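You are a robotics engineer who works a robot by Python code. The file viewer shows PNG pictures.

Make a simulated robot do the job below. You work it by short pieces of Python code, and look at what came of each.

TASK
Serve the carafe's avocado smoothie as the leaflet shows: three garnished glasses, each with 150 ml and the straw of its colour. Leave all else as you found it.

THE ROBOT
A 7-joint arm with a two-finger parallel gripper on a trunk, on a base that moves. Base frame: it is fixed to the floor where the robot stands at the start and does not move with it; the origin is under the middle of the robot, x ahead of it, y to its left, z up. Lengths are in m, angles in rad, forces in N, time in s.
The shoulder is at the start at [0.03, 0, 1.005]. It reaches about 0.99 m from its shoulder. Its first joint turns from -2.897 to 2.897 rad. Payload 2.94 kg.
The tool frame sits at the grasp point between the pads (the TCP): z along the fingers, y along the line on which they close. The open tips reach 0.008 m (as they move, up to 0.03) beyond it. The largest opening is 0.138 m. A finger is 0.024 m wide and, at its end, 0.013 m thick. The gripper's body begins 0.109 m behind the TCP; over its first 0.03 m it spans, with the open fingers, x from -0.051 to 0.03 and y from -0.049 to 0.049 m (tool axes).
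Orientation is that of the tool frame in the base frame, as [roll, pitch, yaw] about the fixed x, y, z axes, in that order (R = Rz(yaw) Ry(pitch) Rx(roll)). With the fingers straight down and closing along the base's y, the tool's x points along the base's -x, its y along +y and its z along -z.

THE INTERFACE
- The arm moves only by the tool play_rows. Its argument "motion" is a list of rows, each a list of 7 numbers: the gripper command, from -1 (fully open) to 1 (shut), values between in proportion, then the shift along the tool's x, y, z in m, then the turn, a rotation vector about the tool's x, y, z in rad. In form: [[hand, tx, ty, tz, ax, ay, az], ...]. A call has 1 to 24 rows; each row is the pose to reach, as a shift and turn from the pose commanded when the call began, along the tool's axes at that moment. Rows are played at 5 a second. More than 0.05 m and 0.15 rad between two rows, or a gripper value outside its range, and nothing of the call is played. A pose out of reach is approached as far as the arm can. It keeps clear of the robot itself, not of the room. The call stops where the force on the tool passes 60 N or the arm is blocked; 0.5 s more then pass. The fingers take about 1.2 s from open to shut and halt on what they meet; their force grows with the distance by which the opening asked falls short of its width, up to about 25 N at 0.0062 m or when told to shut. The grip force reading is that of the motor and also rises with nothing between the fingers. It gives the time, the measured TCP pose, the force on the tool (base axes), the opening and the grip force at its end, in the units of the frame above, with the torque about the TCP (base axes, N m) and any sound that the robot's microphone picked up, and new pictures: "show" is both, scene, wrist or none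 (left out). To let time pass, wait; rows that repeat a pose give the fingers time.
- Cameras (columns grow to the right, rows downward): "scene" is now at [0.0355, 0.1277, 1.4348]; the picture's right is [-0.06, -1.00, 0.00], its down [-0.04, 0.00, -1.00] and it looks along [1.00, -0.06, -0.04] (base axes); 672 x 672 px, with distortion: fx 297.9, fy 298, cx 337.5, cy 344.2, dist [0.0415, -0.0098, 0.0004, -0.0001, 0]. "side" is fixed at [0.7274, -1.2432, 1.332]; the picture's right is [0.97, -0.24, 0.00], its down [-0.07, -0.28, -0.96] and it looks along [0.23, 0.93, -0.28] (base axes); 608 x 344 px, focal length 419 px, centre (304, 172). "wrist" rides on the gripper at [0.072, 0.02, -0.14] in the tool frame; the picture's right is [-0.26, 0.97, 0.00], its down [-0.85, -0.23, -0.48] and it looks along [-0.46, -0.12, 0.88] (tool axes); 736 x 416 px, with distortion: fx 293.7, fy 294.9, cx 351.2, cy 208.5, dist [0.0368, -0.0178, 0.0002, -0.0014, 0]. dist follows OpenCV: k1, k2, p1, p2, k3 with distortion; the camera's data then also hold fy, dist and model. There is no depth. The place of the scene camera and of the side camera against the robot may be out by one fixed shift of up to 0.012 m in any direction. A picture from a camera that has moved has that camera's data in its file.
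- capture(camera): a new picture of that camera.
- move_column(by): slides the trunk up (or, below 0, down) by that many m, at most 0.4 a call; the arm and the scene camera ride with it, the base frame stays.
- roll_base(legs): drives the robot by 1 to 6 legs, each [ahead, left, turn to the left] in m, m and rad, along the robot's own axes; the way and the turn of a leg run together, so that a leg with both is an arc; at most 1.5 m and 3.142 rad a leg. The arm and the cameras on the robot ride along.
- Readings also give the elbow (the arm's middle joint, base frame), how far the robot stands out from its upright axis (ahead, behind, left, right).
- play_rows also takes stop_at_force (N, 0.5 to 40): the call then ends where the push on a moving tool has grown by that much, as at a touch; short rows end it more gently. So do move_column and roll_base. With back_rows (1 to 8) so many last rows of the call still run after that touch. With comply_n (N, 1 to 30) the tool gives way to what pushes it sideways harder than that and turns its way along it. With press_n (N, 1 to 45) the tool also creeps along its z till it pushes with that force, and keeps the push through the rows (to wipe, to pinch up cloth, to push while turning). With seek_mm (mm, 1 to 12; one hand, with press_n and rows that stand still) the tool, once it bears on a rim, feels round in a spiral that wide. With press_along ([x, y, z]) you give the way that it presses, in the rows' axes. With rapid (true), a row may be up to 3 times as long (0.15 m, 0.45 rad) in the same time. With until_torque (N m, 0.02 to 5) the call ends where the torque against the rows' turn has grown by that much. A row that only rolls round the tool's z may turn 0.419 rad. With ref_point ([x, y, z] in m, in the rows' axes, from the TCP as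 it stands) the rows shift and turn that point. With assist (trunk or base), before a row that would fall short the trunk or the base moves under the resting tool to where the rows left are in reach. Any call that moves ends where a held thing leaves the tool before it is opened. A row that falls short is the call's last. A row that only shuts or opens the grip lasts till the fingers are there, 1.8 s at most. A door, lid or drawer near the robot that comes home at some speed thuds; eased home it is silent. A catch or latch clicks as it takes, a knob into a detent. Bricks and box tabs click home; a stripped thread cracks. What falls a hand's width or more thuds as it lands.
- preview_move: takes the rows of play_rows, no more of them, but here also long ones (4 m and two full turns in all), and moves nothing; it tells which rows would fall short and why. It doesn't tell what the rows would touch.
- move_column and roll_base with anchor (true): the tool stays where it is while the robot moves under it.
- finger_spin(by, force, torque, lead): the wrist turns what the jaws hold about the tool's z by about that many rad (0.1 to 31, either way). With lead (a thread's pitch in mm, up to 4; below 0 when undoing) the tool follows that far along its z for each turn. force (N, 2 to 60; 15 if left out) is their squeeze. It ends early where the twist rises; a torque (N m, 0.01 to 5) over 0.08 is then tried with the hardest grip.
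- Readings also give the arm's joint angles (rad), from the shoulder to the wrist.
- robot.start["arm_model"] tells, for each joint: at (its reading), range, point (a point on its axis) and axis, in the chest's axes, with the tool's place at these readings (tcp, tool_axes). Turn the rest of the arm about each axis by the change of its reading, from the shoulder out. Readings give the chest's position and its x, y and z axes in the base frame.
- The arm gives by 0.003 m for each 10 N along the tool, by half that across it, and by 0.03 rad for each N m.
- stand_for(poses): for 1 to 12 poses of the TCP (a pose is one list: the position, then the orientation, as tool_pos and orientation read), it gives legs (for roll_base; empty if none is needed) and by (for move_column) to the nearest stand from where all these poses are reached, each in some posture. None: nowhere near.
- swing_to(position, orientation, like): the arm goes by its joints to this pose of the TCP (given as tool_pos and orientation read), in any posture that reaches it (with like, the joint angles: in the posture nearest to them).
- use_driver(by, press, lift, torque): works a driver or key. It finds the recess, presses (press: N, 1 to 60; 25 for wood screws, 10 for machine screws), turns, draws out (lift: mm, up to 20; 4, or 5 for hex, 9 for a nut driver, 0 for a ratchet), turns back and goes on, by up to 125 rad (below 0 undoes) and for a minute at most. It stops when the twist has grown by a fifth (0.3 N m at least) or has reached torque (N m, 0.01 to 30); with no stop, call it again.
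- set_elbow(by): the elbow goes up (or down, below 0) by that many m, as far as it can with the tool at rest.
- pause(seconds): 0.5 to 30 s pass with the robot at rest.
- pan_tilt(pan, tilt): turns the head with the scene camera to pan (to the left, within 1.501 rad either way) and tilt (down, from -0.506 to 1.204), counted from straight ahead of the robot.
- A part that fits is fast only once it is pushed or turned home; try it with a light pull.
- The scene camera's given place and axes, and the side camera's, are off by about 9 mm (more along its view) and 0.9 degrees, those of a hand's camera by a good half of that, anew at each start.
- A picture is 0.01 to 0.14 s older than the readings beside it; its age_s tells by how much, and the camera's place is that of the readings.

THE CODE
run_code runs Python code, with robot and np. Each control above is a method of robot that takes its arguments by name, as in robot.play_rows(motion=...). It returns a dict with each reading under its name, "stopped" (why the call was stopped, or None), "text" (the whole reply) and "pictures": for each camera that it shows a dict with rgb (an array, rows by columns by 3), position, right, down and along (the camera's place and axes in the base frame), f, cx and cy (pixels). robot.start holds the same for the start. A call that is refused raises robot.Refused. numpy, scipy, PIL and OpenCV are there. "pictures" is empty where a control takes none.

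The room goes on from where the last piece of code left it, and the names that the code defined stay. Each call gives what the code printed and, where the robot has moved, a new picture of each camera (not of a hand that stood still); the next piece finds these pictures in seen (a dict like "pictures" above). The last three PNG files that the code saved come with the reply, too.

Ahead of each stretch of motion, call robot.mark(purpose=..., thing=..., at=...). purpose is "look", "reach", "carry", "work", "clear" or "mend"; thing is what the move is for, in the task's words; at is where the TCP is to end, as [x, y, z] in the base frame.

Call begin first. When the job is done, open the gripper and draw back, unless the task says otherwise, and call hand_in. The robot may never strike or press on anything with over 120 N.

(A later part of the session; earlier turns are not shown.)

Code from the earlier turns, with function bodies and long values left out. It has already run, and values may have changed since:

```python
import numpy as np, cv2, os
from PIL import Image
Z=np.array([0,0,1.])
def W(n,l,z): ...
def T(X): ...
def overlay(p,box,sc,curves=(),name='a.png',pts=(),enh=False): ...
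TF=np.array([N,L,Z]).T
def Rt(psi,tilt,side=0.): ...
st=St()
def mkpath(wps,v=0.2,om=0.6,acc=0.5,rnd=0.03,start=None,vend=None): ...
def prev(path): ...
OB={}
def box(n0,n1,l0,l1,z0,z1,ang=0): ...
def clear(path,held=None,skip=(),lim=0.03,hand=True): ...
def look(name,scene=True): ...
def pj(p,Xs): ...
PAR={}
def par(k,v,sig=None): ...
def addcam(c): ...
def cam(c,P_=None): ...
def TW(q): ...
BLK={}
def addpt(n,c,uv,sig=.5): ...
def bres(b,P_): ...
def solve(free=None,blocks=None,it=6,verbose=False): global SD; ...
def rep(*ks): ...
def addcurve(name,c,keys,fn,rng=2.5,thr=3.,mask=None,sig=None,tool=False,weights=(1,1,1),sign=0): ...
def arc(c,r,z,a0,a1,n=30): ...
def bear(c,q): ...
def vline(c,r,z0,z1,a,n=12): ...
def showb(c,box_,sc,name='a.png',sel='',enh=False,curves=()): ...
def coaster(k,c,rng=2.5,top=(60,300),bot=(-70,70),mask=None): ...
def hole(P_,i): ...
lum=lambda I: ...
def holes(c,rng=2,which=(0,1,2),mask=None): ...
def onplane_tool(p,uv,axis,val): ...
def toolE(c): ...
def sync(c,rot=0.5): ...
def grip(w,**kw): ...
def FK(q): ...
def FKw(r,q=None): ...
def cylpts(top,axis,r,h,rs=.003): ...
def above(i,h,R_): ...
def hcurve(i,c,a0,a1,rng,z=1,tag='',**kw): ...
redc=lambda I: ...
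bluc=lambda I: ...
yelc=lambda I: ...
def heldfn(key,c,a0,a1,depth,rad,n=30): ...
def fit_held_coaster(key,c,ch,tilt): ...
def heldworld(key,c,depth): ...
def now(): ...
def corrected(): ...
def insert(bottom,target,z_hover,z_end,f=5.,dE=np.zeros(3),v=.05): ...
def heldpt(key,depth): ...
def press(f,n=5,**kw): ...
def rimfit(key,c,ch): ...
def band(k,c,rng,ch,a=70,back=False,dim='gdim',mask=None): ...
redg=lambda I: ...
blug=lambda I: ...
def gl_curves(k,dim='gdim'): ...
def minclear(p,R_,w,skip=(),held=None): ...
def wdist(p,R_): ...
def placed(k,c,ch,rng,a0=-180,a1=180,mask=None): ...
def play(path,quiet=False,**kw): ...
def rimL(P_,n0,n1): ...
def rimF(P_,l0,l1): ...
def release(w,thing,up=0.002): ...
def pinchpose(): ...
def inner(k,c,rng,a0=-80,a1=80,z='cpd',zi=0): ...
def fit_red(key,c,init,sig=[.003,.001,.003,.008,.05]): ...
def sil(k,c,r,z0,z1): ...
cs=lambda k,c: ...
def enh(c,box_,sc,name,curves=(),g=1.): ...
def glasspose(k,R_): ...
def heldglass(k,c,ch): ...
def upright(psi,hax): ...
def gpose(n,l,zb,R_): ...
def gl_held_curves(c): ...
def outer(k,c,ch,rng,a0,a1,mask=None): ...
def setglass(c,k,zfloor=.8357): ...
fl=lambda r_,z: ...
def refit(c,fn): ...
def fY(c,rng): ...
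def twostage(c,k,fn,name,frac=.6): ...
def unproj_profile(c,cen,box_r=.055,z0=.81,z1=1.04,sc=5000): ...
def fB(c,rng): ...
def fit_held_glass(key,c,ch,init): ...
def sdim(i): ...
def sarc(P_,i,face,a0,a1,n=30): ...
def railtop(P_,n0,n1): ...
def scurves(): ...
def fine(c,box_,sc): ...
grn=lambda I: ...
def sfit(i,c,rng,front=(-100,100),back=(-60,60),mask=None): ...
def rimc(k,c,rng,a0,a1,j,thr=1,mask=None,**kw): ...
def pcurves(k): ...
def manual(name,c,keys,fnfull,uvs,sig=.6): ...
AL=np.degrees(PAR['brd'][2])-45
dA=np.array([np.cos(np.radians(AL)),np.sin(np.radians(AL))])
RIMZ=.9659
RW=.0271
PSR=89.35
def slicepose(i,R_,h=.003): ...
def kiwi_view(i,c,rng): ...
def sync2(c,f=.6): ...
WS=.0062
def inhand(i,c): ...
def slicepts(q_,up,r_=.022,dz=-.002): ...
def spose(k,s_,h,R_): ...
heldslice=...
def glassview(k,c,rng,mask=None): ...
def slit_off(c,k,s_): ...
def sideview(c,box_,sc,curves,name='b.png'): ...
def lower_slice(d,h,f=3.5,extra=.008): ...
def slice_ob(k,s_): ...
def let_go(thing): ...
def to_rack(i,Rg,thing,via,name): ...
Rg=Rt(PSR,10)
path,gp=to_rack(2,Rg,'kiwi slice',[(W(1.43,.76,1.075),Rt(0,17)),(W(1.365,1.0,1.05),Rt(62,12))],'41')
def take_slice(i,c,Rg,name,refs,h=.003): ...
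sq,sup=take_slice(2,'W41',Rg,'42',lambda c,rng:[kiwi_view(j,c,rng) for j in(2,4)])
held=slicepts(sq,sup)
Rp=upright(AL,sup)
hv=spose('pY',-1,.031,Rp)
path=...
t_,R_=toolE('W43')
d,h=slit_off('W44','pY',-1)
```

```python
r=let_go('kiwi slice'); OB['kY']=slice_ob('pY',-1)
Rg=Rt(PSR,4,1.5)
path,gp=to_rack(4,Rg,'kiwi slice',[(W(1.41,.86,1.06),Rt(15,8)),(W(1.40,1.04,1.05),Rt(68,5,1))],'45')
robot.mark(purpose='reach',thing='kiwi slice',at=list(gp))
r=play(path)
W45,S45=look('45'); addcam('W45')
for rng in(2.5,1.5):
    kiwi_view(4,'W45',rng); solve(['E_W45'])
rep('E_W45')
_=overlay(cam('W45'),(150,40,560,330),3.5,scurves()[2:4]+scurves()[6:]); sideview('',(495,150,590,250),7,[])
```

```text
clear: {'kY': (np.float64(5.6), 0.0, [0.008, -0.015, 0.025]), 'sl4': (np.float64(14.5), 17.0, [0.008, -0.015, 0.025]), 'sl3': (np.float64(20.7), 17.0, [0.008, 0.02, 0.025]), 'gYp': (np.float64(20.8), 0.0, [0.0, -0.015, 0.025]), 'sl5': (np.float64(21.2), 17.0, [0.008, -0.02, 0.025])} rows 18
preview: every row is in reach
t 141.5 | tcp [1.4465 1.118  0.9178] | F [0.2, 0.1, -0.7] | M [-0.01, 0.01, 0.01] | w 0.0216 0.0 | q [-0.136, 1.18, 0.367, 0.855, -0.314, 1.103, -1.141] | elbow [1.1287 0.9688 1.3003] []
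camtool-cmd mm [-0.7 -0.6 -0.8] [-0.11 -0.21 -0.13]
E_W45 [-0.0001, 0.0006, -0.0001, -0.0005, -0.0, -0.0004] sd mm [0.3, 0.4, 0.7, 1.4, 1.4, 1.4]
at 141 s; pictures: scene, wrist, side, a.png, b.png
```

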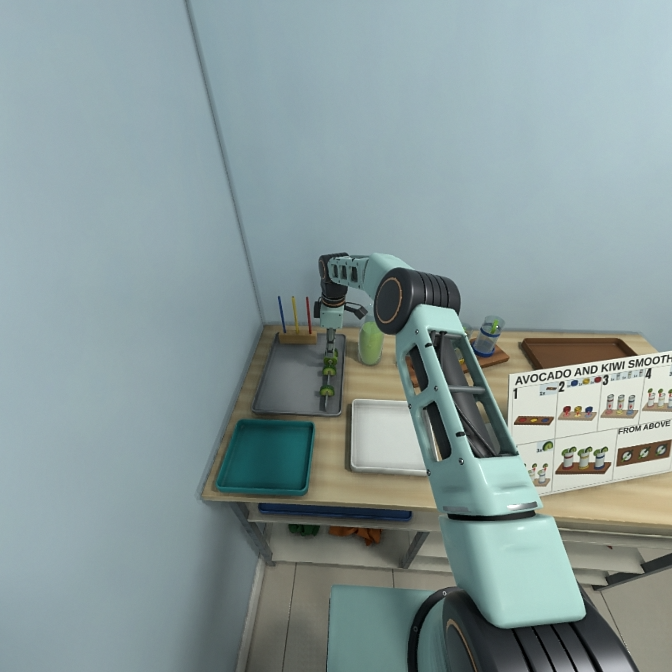

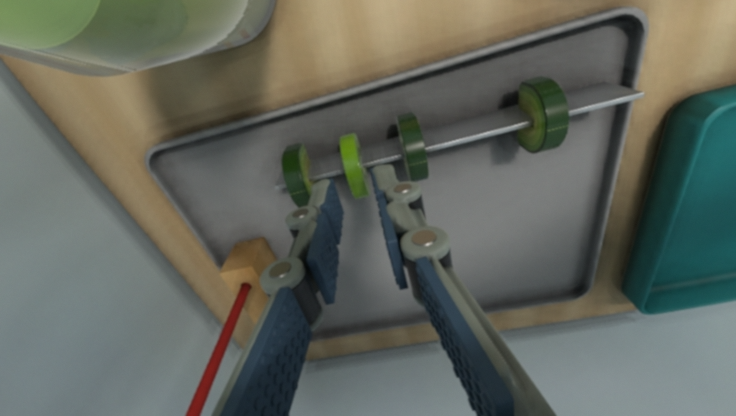

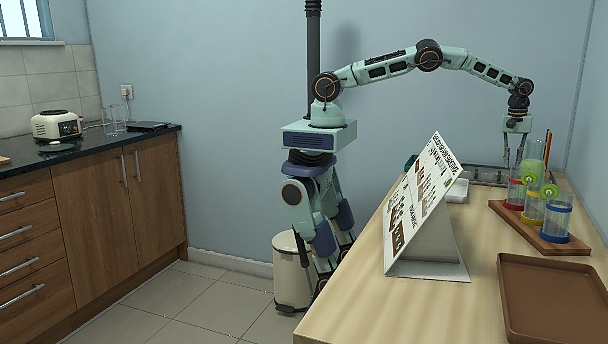

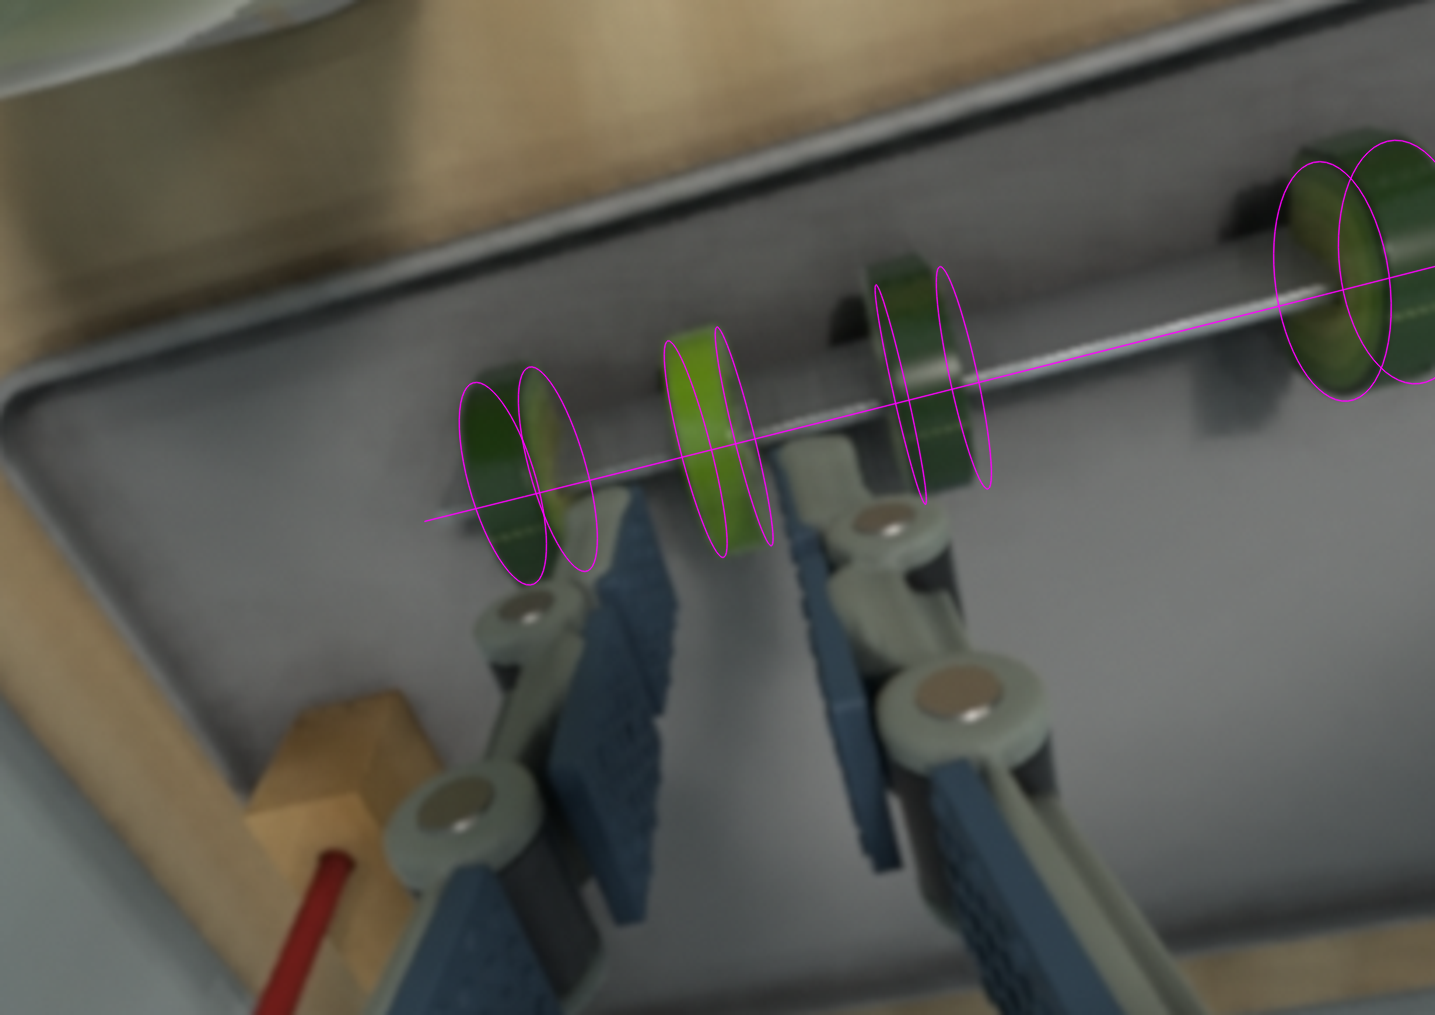

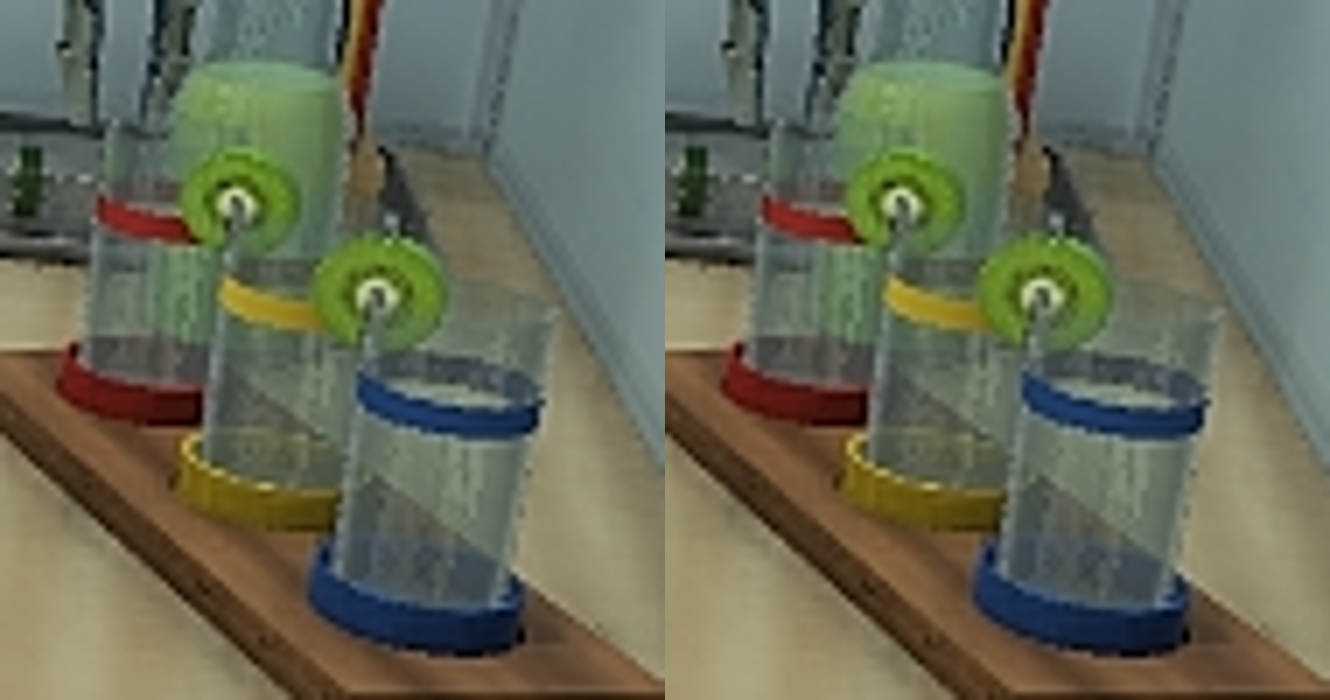

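```python
sq,sup=take_slice(4,'W45',Rg,'46',lambda c,rng:kiwi_view(4,c,rng))
held=slicepts(sq,sup); OB.pop('sl4'); sync2('W46')
Rp=upright(AL,sup); hv=spose('pR',-1,.031,Rp)
path=mkpath([(st.p+Z*.045,st.R,WS),(st.p+W(-.03,-.02,.115),st.R,WS),(W(1.39,.97,1.06),upright(35,sup)),(hv+W(-.008,.015,.035),Rp),(hv,Rp)],v=.22,om=.7,acc=.35,rnd=.03)
clear(path,held); prev(path)
robot.mark(purpose='carry',thing='kiwi slice',at=list(spose('pR',-1,0,Rp)))
r=play(path)
W47,S47=look('47'); addcam('W47')
for rng in(3,1.5):
    glassview('pR','W47',rng); placed('cRp','W47',redg,min(rng,2),-80,80); solve(['pR','E_W47'])
rep('pR','E_W47'); d,h=slit_off('W47','pR',-1)
t_,R_=toolE('W47')
sideview('W47',(490,135,540,195),14,heldslice('W47',sq,sup)[:1]+pcurves('pR')[:1]+[np.array([t_+R_@(sq+[0,-.005,0]),t_+R_@(sq-sup*.024+[0,-.005,0])])])
_=showb('W47',(280,60,430,240),6,'a.png',curves=heldslice('W47',sq,sup))
```

```text
sync mm [-0.3 -0.1 -0.4]
err [1.1 0.6 0.2] [0.6, 0.0, -0.9]
t 143.5 | tcp [1.4469 1.1183 0.8878] | F [0.2, 0.3, 0.8] | M [0.0, -0.01, 0.0] | w 0.0099 15.0 | q [-0.141, 1.227, 0.358, 0.845, -0.319, 1.063, -1.141] | elbow [1.1346 0.9703 1.2846] ['mean force: [0.12, 0.05, -0.13]']
camtool-cmd mm [1.2 0.5 0.2] [-0.09 -0.24 -0.13]
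slit end in tool [0.0006 0.     0.0315] tilt 3.91
sync mm [0.1 0.2 0. ]
clear: {'rail': (np.float64(-6.5), 0.0, [0.002, 0.0, 0.05]), 'gRp': (np.float64(7.0), 19.0, [0.002, 0.0, 0.05]), 'sl5': (np.float64(19.4), 0.0, [-0.008, -0.012, 0.024]), 'sl3': (np.float64(20.0), 0.0, [0.008, 0.012, 0.024]), 'table': (np.float64(22.8), 0.0, [0.002, 0.0, 0.05])} rows 20
preview: every row is in reach
t 147.9 | tcp [1.425  0.8352 1.0275] | F [1.2, 0.7, -1.3] | M [-0.02, 0.02, 0.01] | w 0.0099 14.9 | q [0.079, 0.827, -0.065, 1.164, 0.038, 1.091, 0.269] | elbow [1.0792 0.8857 1.4082] []
camtool-cmd mm [ 1.9  0.7 -0.5] [0.27 0.15 0.1 ]
pR [1.45, 0.8214] sd mm [0.0, 0.0]
E_W47 [-0.0009, -0.0003, 0.0005, -0.0014, 0.0002, 0.0005] sd mm [0.3, 0.3, 0.7, 1.3, 1.3, 1.5]
slit end [1.4265 0.8321 0.996 ] needed: radial(along dA) -1.3, tangential -0.6 mm; height 30.1; lean deg [ 0.1 -0.2]
at 148 s; pictures: scene, wrist, side, b.png, a.png
```

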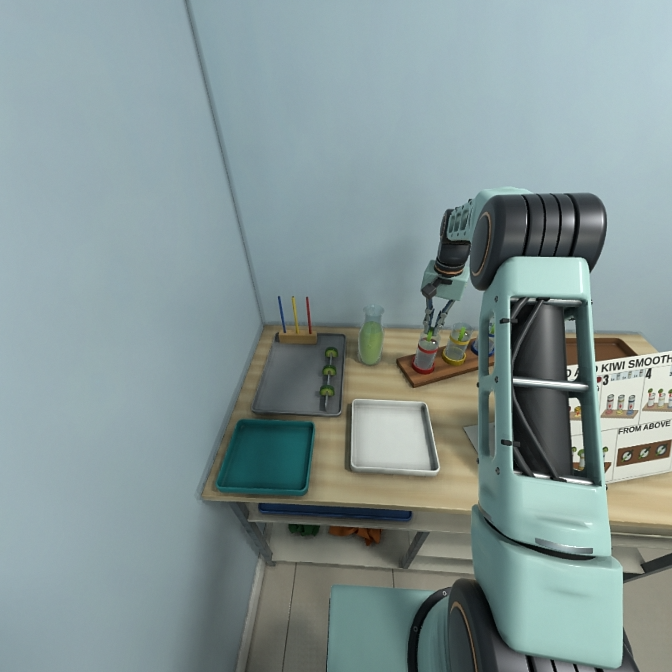

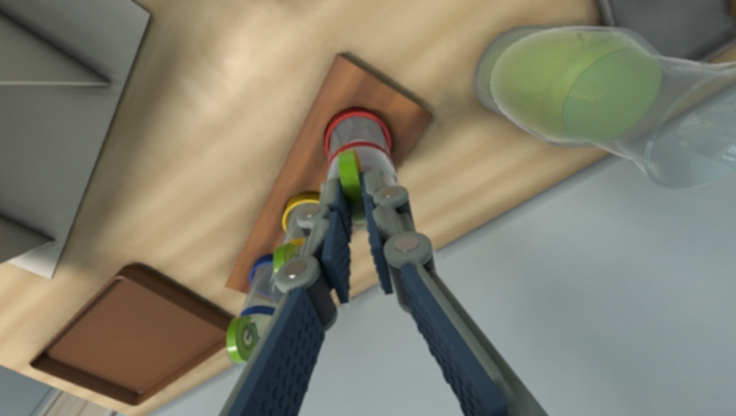

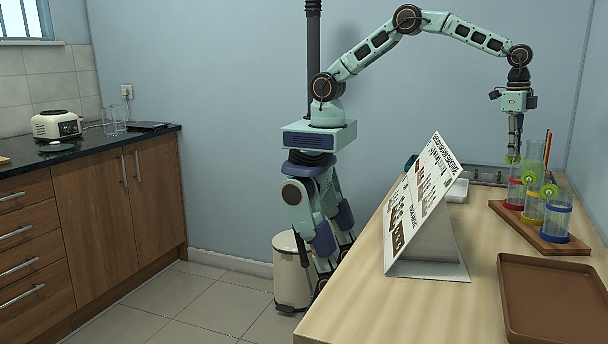

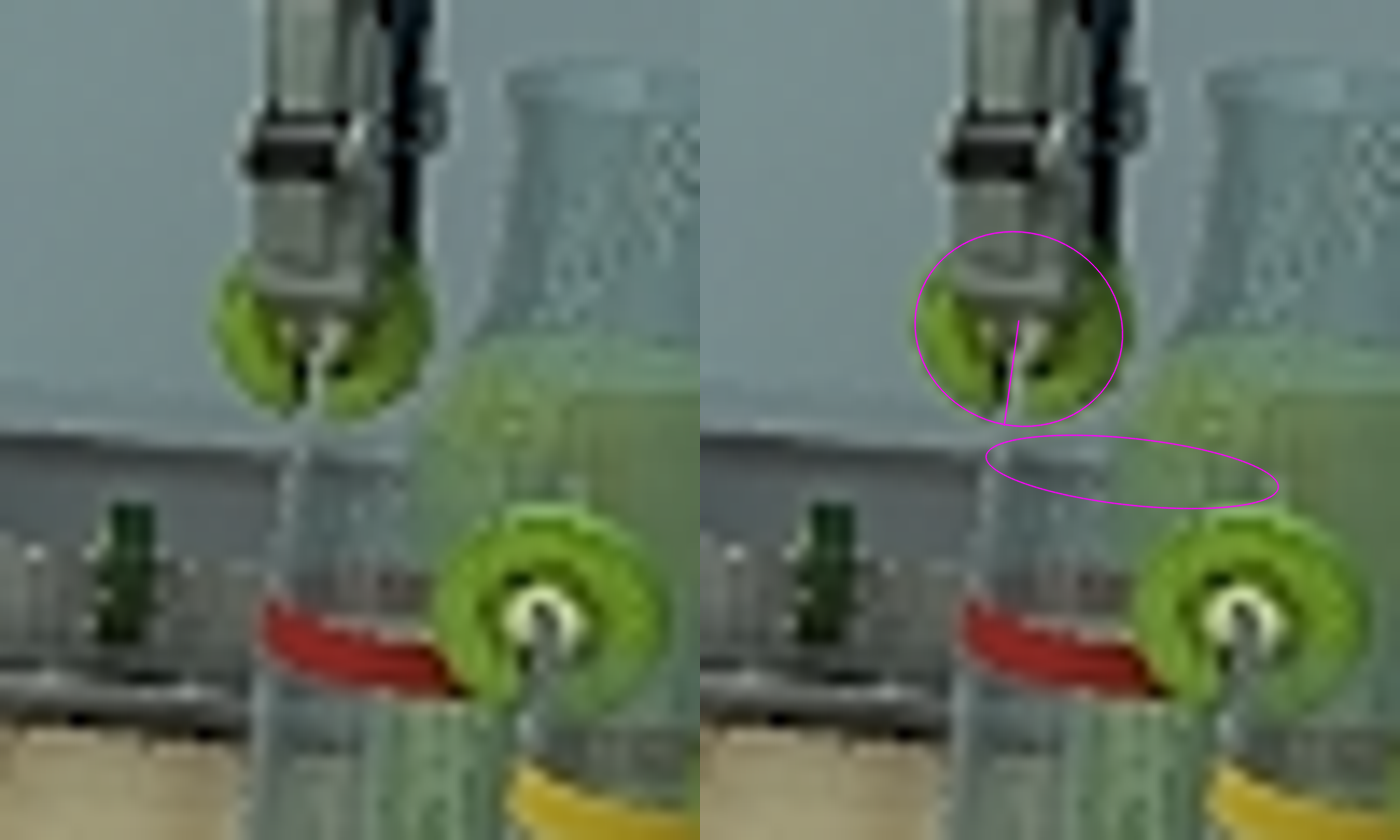

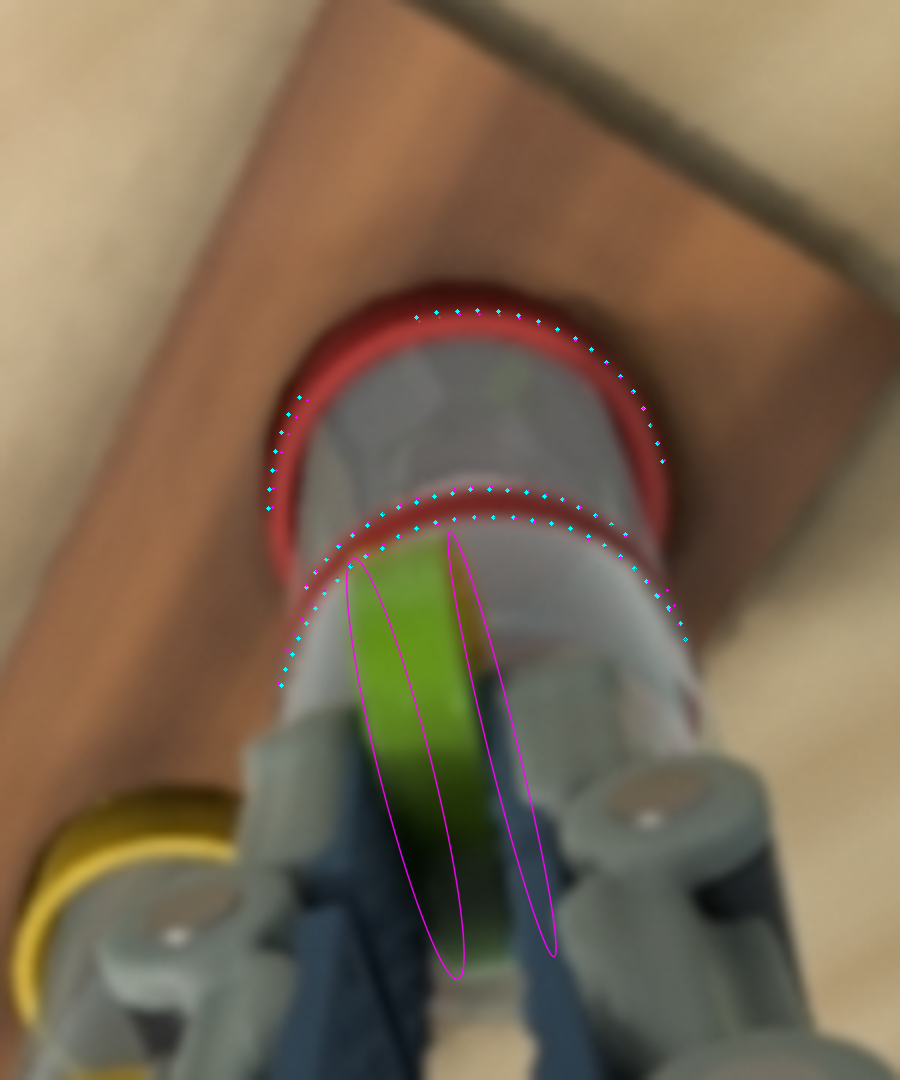

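```python
r=lower_slice(d*.85,h)
sideview('',(490,135,540,195),14,[])
for k in [k for k in BLK if k[:2] in('s1','s3','s5') and k[2]=='W']: BLK.pop(k)
par('av',[.0215,.032,.0100])
for i in(1,3,5): par('a%d'%i,[1.287+.04*i,PAR['rail'][0]+PAR['rail'][2]*(.04*i),.839])
def aarc(P_,i,face,a0,a1,n=30):
    c=P_['a%d'%i]; a_,b_,t=P_['av']; a=np.radians(np.linspace(a0,a1,n)); return TW(np.c_[np.full(n,c[0]+face*t/2),c[1]+a_*np.sin(a),c[2]+b_*np.cos(a)])
def acurves(js=(1,3,5)): return [np.r_[aarc(PAR,i,f,-90,90,50),aarc(PAR,i,f,-90,90,50)[:1]] for i in js for f in(-1,1)]
ims=[overlay(cam(c),bx,5,acurves(),None,enh=True) for c,bx in(('W38',(20,150,300,300)),('W23',(150,70,290,220)),('W28',(150,50,290,200)))]
Image.fromarray(np.vstack([ims[0],np.hstack(ims[1:])])).save('a.png')
```

```text
!! stopped in row 10: the force on the tool changed by as much as was asked; the commanded pose now lies on the row's line, as far along as the tool got
t 150.6 | tcp [1.4242 0.8338 0.9964] | F [0.9, -0.7, 0.6] | M [-0.06, 0.01, 0.01] | w 0.0099 14.8 | q [0.077, 0.859, -0.063, 1.203, 0.038, 1.018, 0.269] | elbow [1.0841 0.8814 1.4014] []
slit end [1.4244 0.834  0.9639] over rim mm -2.0
at 151 s; pictures: scene, wrist, side, b.png, a.png
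```

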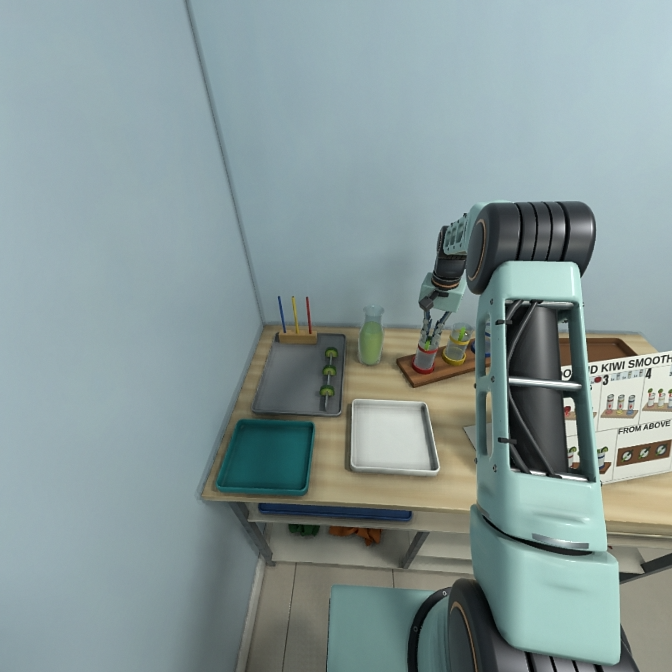

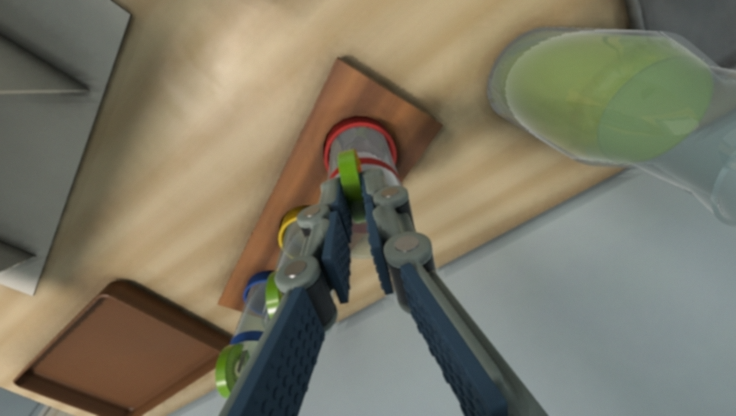

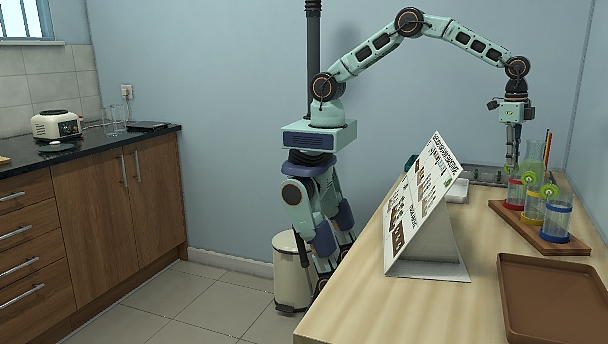

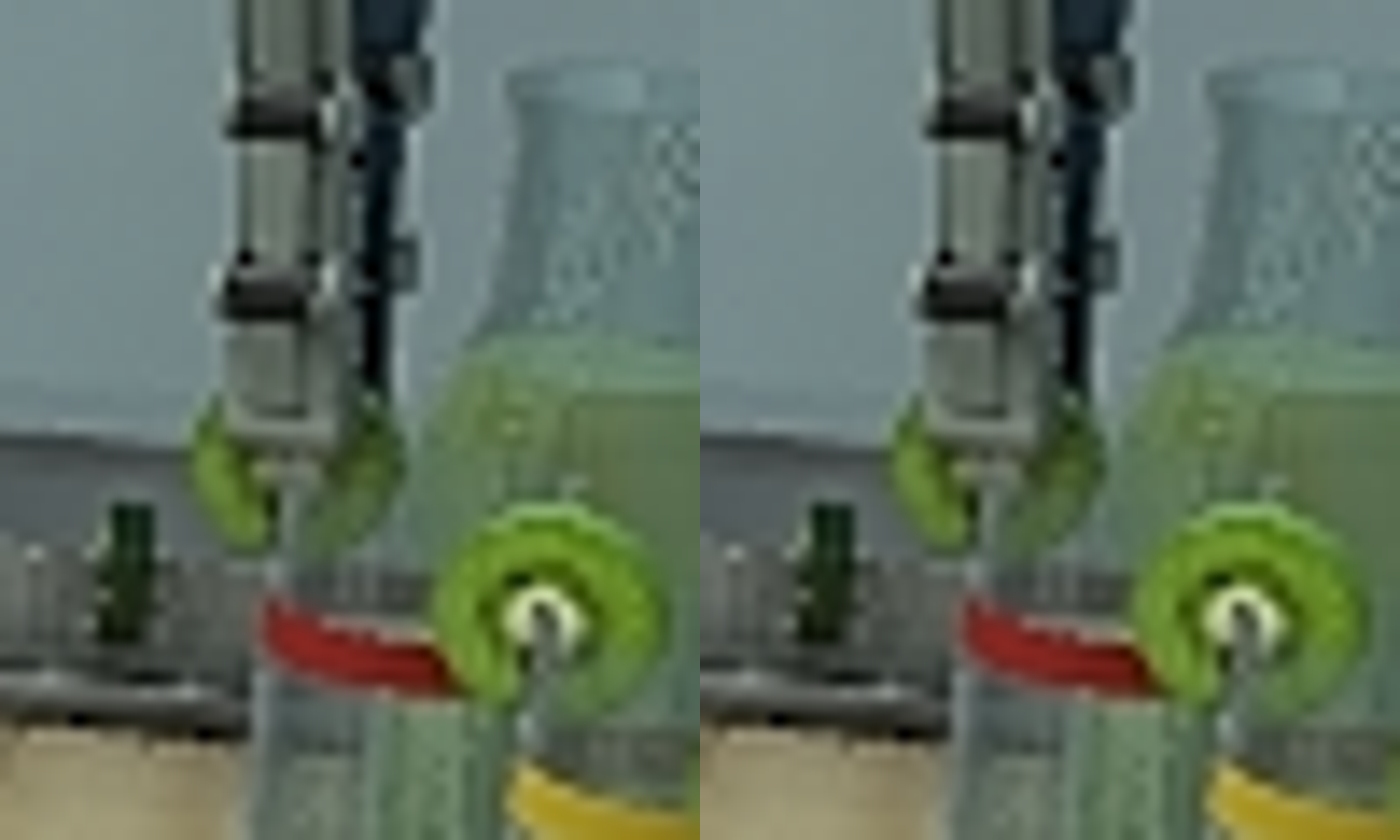

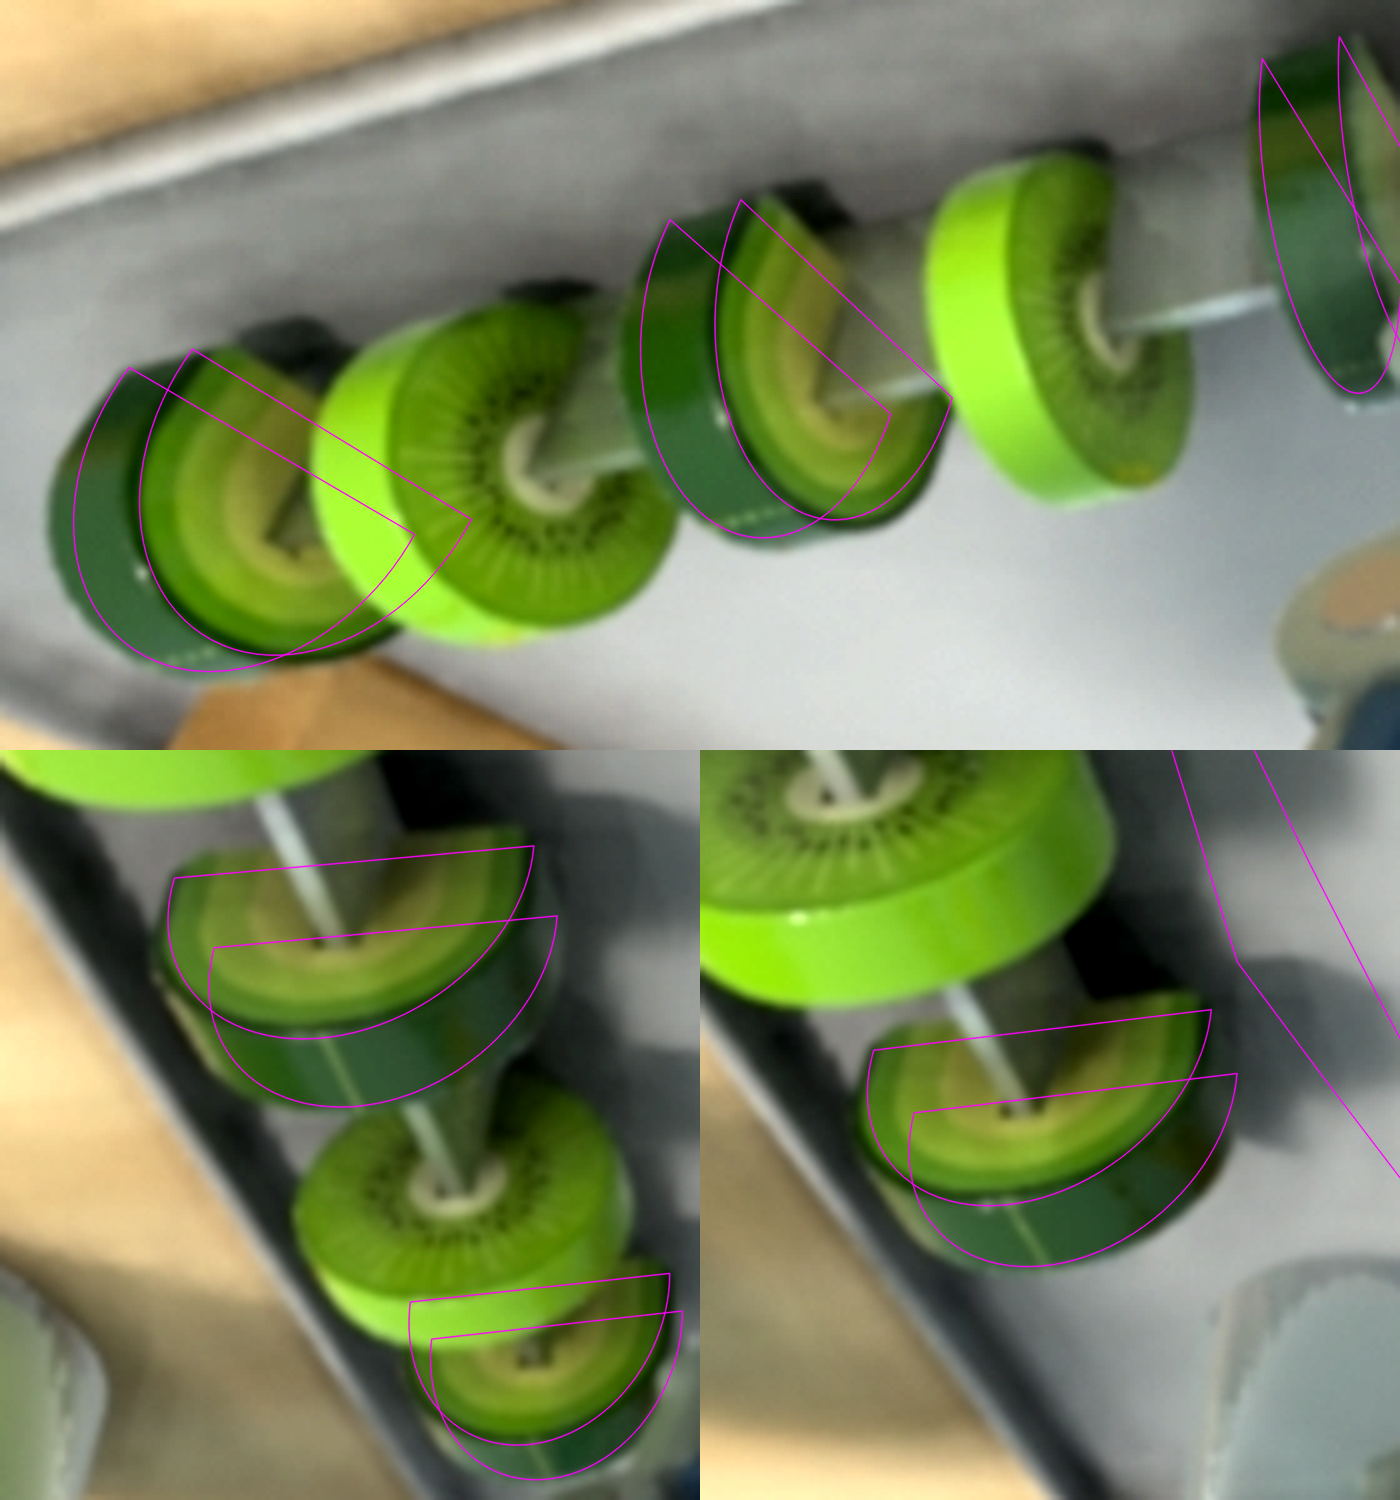

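```python
print(T(st.p),st.w)
print(OB.keys())
```

```text
[1.423  0.8344 0.9953] 0.0062
dict_keys(['leaflet', 'table', 'wallL', 'wallB', 'white', 'teal', 'car', 'carN', 'blk', 'sR', 'sY', 'sB', 'board', 'sl1', 'sl3', 'sl5', 'cYp', 'cBp', 'cRp', 'gRp', 'gYp', 'rail', 'gBp', 'kB', 'kY'])
at 151 s; pictures: none, as the robot has not moved
```

```python
import types
fs=[k for k,v in globals().items() if isinstance(v,types.FunctionType)]
print(fs)
print([k for k,b in BLK.items() if b['cam'] in('W45','W46','W47','W44')])
print(sq,sup,T(st.p))
```

```text
['crop', 'Kd', 'camR', 'ray', 'proj', 'onz', 'tri', 's', 'W', 'T', 'leg_to', 'stack', 's1', 'show', 'keep', 'brief', 'least_squares', 'cp', 'a2', 'b2', 'w2', 'a1', 'l1', 'a0', 'd0', 'corr', 'BA', 'cal', 'pose', 'overlay', 'circ', 'fa', 'fb', 'fg', 'toolof', 'fpts', 'gaussian_filter1d', 'map_coordinates', 'gaussian_filter', 'Rt', 'gcmd', 'tipz', 'mkpath', 'torows', 'play', 'prev', 'handpts', 'cyl', 'box', 'sdf', 'clear', 'f1', 'look', 'pj', 'par', 'addcam', 'cam', 'TW', 'addpt', 'bres', 'solve', 'rep', 'addcurve', 'arc', 'bear', 'vline', 'showb', 'q', 'w3', 'w3b', 'w3a', 'coaster', 'hole', 'lum', 'holes', 'cs', 'onplane_tool', 'toolE', 'sync', 'grip', 'w4', 'FK', 'FKw', 'cylpts', 'above', 'w5', 'hcurve', 'redc', 'bluc', 'yelc', 'heldfn', 'fit_held_coaster', 'heldworld', 'now', 'corrected', 'insert', 'heldpt', 'press', 'w7', 'rimfit', 'band', 'redg', 'blug', 'gl_curves', 'minclear', 'wdist', 'placed', 'w12', 'rimL', 'rimF', 'release', 'pinchpose', 'w14', 'fit_red', 'inner', 'w17', 'sil', 'enh', 'glasspose', 'w22', 'heldglass', 'upright', 'gpose', 'gl_held_curves', 'outer', 'setglass', 'fl', 'w27', 'refit', 'fY', 'twostage', 'w32', 'unproj_profile', 'fB', 'fit_held_glass', 'sdim', 'sarc', 'railtop', 'scurves', 'w4c', 'w10c',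 'fine', 'grn', 'sfit', 'rimc', 'pcurves', 'ch', 'manual', 'slicepose', 'kiwi_view', 'sync2', 'inhand', 'slicepts', 'spose', 'heldslice', 'glassview', 'slit_off', 'sideview', 'lower_slice', 'slice_ob', 'let_go', 'to_rack', 'take_slice', 'aarc', 'acurves']
['h1W441_-65', 'pRW44rim0_110', 's4W45F', 's4W45B', 's4W46F', 's4W46B', 'pRW47n1', 'pRW47n2', 'cRpW47t-80']
[0.00055685 0.         0.0315059 ] [-0.06811479  0.         -0.99767749] [1.423  0.8344 0.9953]
at 151 s; pictures: none, as the robot has not moved
```

```python
let_go('kiwi slice'); OB['kR']=slice_ob('pR',-1)
PAR['s3'][0]=1.407; PAR['s1'][0]=1.327; PAR['s5'][0]=1.487
for k in ['pB','pY','pR']:
    for tl in (5,10,16,22,26,29,32):
        R_=Rt(AL,tl); p=W(*(PAR[k]+RW*dA),RIMZ)-R_[:,2]*.0315
        print(k,tl,wdist(p,R_),wdist(p+Z*.031,R_),minclear(p,R_,.022,skip=('g'+k[1]+'p',)),minclear(p,R_,.022))
Rg=Rt(PSR,29)
path,gp=to_rack(1,Rg,'avocado slice',[(W(1.37,.95,1.05),Rt(35,18),.022)],'48')
print(T(gp),minclear(gp,Rg,.022))
```

```text
pB 5 0.802 0.805 (np.float64(20.3), 'kB') (np.float64(1.5), 'gBp')
pB 10 0.775 0.779 (np.float64(18.4), 'kB') (np.float64(0.7), 'gBp')
pB 16 0.744 0.747 (np.float64(16.0), 'kB') (np.float64(-0.3), 'gBp')
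pB 22 0.713 0.716 (np.float64(13.2), 'kB') (np.float64(-1.3), 'gBp')
pB 26 0.693 0.696 (np.float64(11.5), 'kB') (np.float64(-1.9), 'gBp')
pB 29 0.679 0.681 (np.float64(10.3), 'kB') (np.float64(-2.5), 'gBp')
pB 32 0.665 0.667 (np.float64(9.1), 'kB') (np.float64(-3.0), 'gBp')
pY 5 0.734 0.738 (np.float64(20.3), 'kY') (np.float64(1.5), 'gYp')
pY 10 0.708 0.711 (np.float64(18.4), 'kY') (np.float64(0.7), 'gYp')
pY 16 0.676 0.68 (np.float64(16.0), 'kY') (np.float64(-0.3), 'gYp')
pY 22 0.646 0.649 (np.float64(13.2), 'kY') (np.float64(-1.3), 'gYp')
pY 26 0.626 0.629 (np.float64(11.5), 'kY') (np.float64(-1.9), 'gYp')
pY 29 0.612 0.615 (np.float64(10.3), 'kY') (np.float64(-2.5), 'gYp')
pY 32 0.598 0.6 (np.float64(9.1), 'kY') (np.float64(-3.0), 'gYp')
pR 5 0.673 0.677 (np.float64(20.3), 'kR') (np.float64(1.5), 'gRp')
pR 10 0.647 0.651 (np.float64(18.4), 'kR') (np.float64(0.7), 'gRp')
pR 16 0.617 0.621 (np.float64(16.0), 'kR') (np.float64(-0.3), 'gRp')
pR 22 0.587 0.591 (np.float64(13.2), 'kR') (np.float64(-1.3), 'gRp')
pR 26 0.568 0.572 (np.float64(11.5), 'kR') (np.float64(-1.9), 'gRp')
pR 29 0.554 0.557 (np.float64(10.3), 'kR') (np.float64(-2.5), 'gRp')
pR 32 0.541 0.544 (np.float64(9.1), 'kR') (np.float64(-3.0), 'gRp')
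clear: {'kR': (np.float64(4.2), 0.0, [0.008, -0.015, 0.025]), 'sl1': (np.float64(14.3), 18.0, [0.008, -0.015, 0.025]), 'gRp': (np.float64(19.1), 0.0, [0.0, -0.015, 0.025]), 'rail': (np.float64(28.3), 18.0, [0.008, 0.02, 0.025])} rows 19
preview: every row is in reach
[1.3268 1.1057 0.8837] (np.float64(1.7), 'rail')
at 152 s; pictures: scene, wrist, side
```

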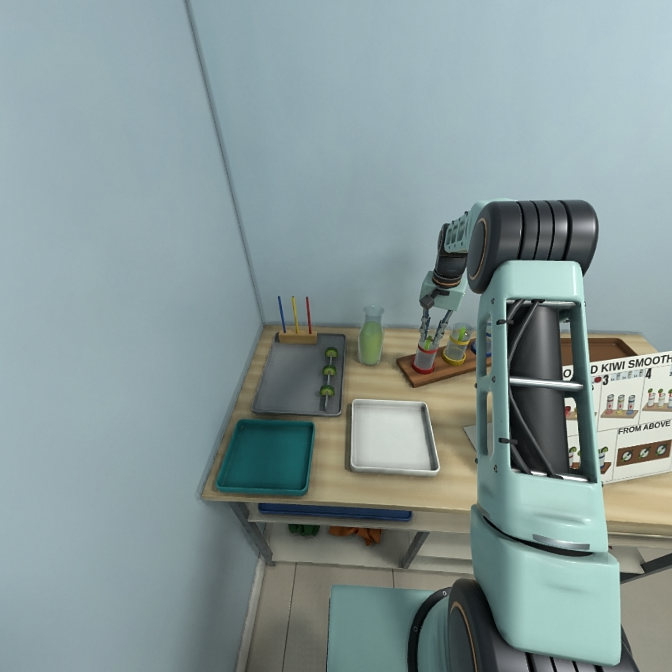

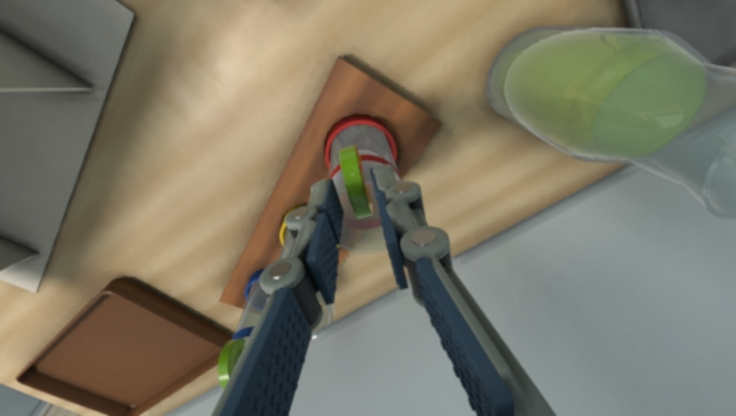

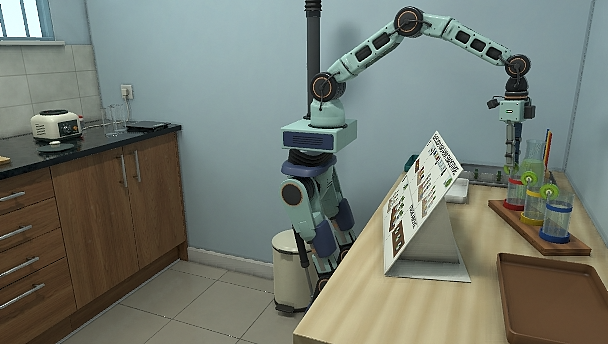

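```python
Rg=Rt(PSR,27)
path,gp=to_rack(1,Rg,'avocado slice',[(W(1.37,.95,1.05),Rt(35,18),.022)],'48')
robot.mark(purpose='reach',thing='avocado slice',at=list(slicepose(1,Rg,.0055)))
r=play(path); w_,s_=look('48'); c='W48'; addcam(c)
overlay(cam(c),(250,60,490,280),4,[],'a.png'); overlay(cam(c),(250,60,490,280),4,acurves()+[TW(np.c_[np.linspace(1.273,1.508,20),1.1199-.011*(np.linspace(1.273,1.508,20)-1.29),np.full(20,.8558)])],'b.png')
```

```text
clear: {'kR': (np.float64(4.2), 0.0, [0.008, -0.015, 0.025]), 'sl1': (np.float64(14.5), 18.0, [0.008, -0.015, 0.025]), 'gRp': (np.float64(19.1), 0.0, [0.0, -0.015, 0.025]), 'rail': (np.float64(28.6), 18.0, [0.008, 0.02, 0.025])} rows 19
preview: every row is in reach
t 156.1 | tcp [1.3265 1.1057 0.9171] | F [0.1, -0.5, -0.4] | M [0.0, 0.02, -0.05] | w 0.0216 0.0 | q [0.307, 0.956, 0.641, 1.614, -0.07, 0.628, -1.415] | elbow [1.0929 0.8338 1.3797] []
camtool-cmd mm [ 0.8 -3.1  1.2] [ 0.04  0.13 -0.02]
at 156 s; pictures: scene, wrist, side, a.png, b.png
```

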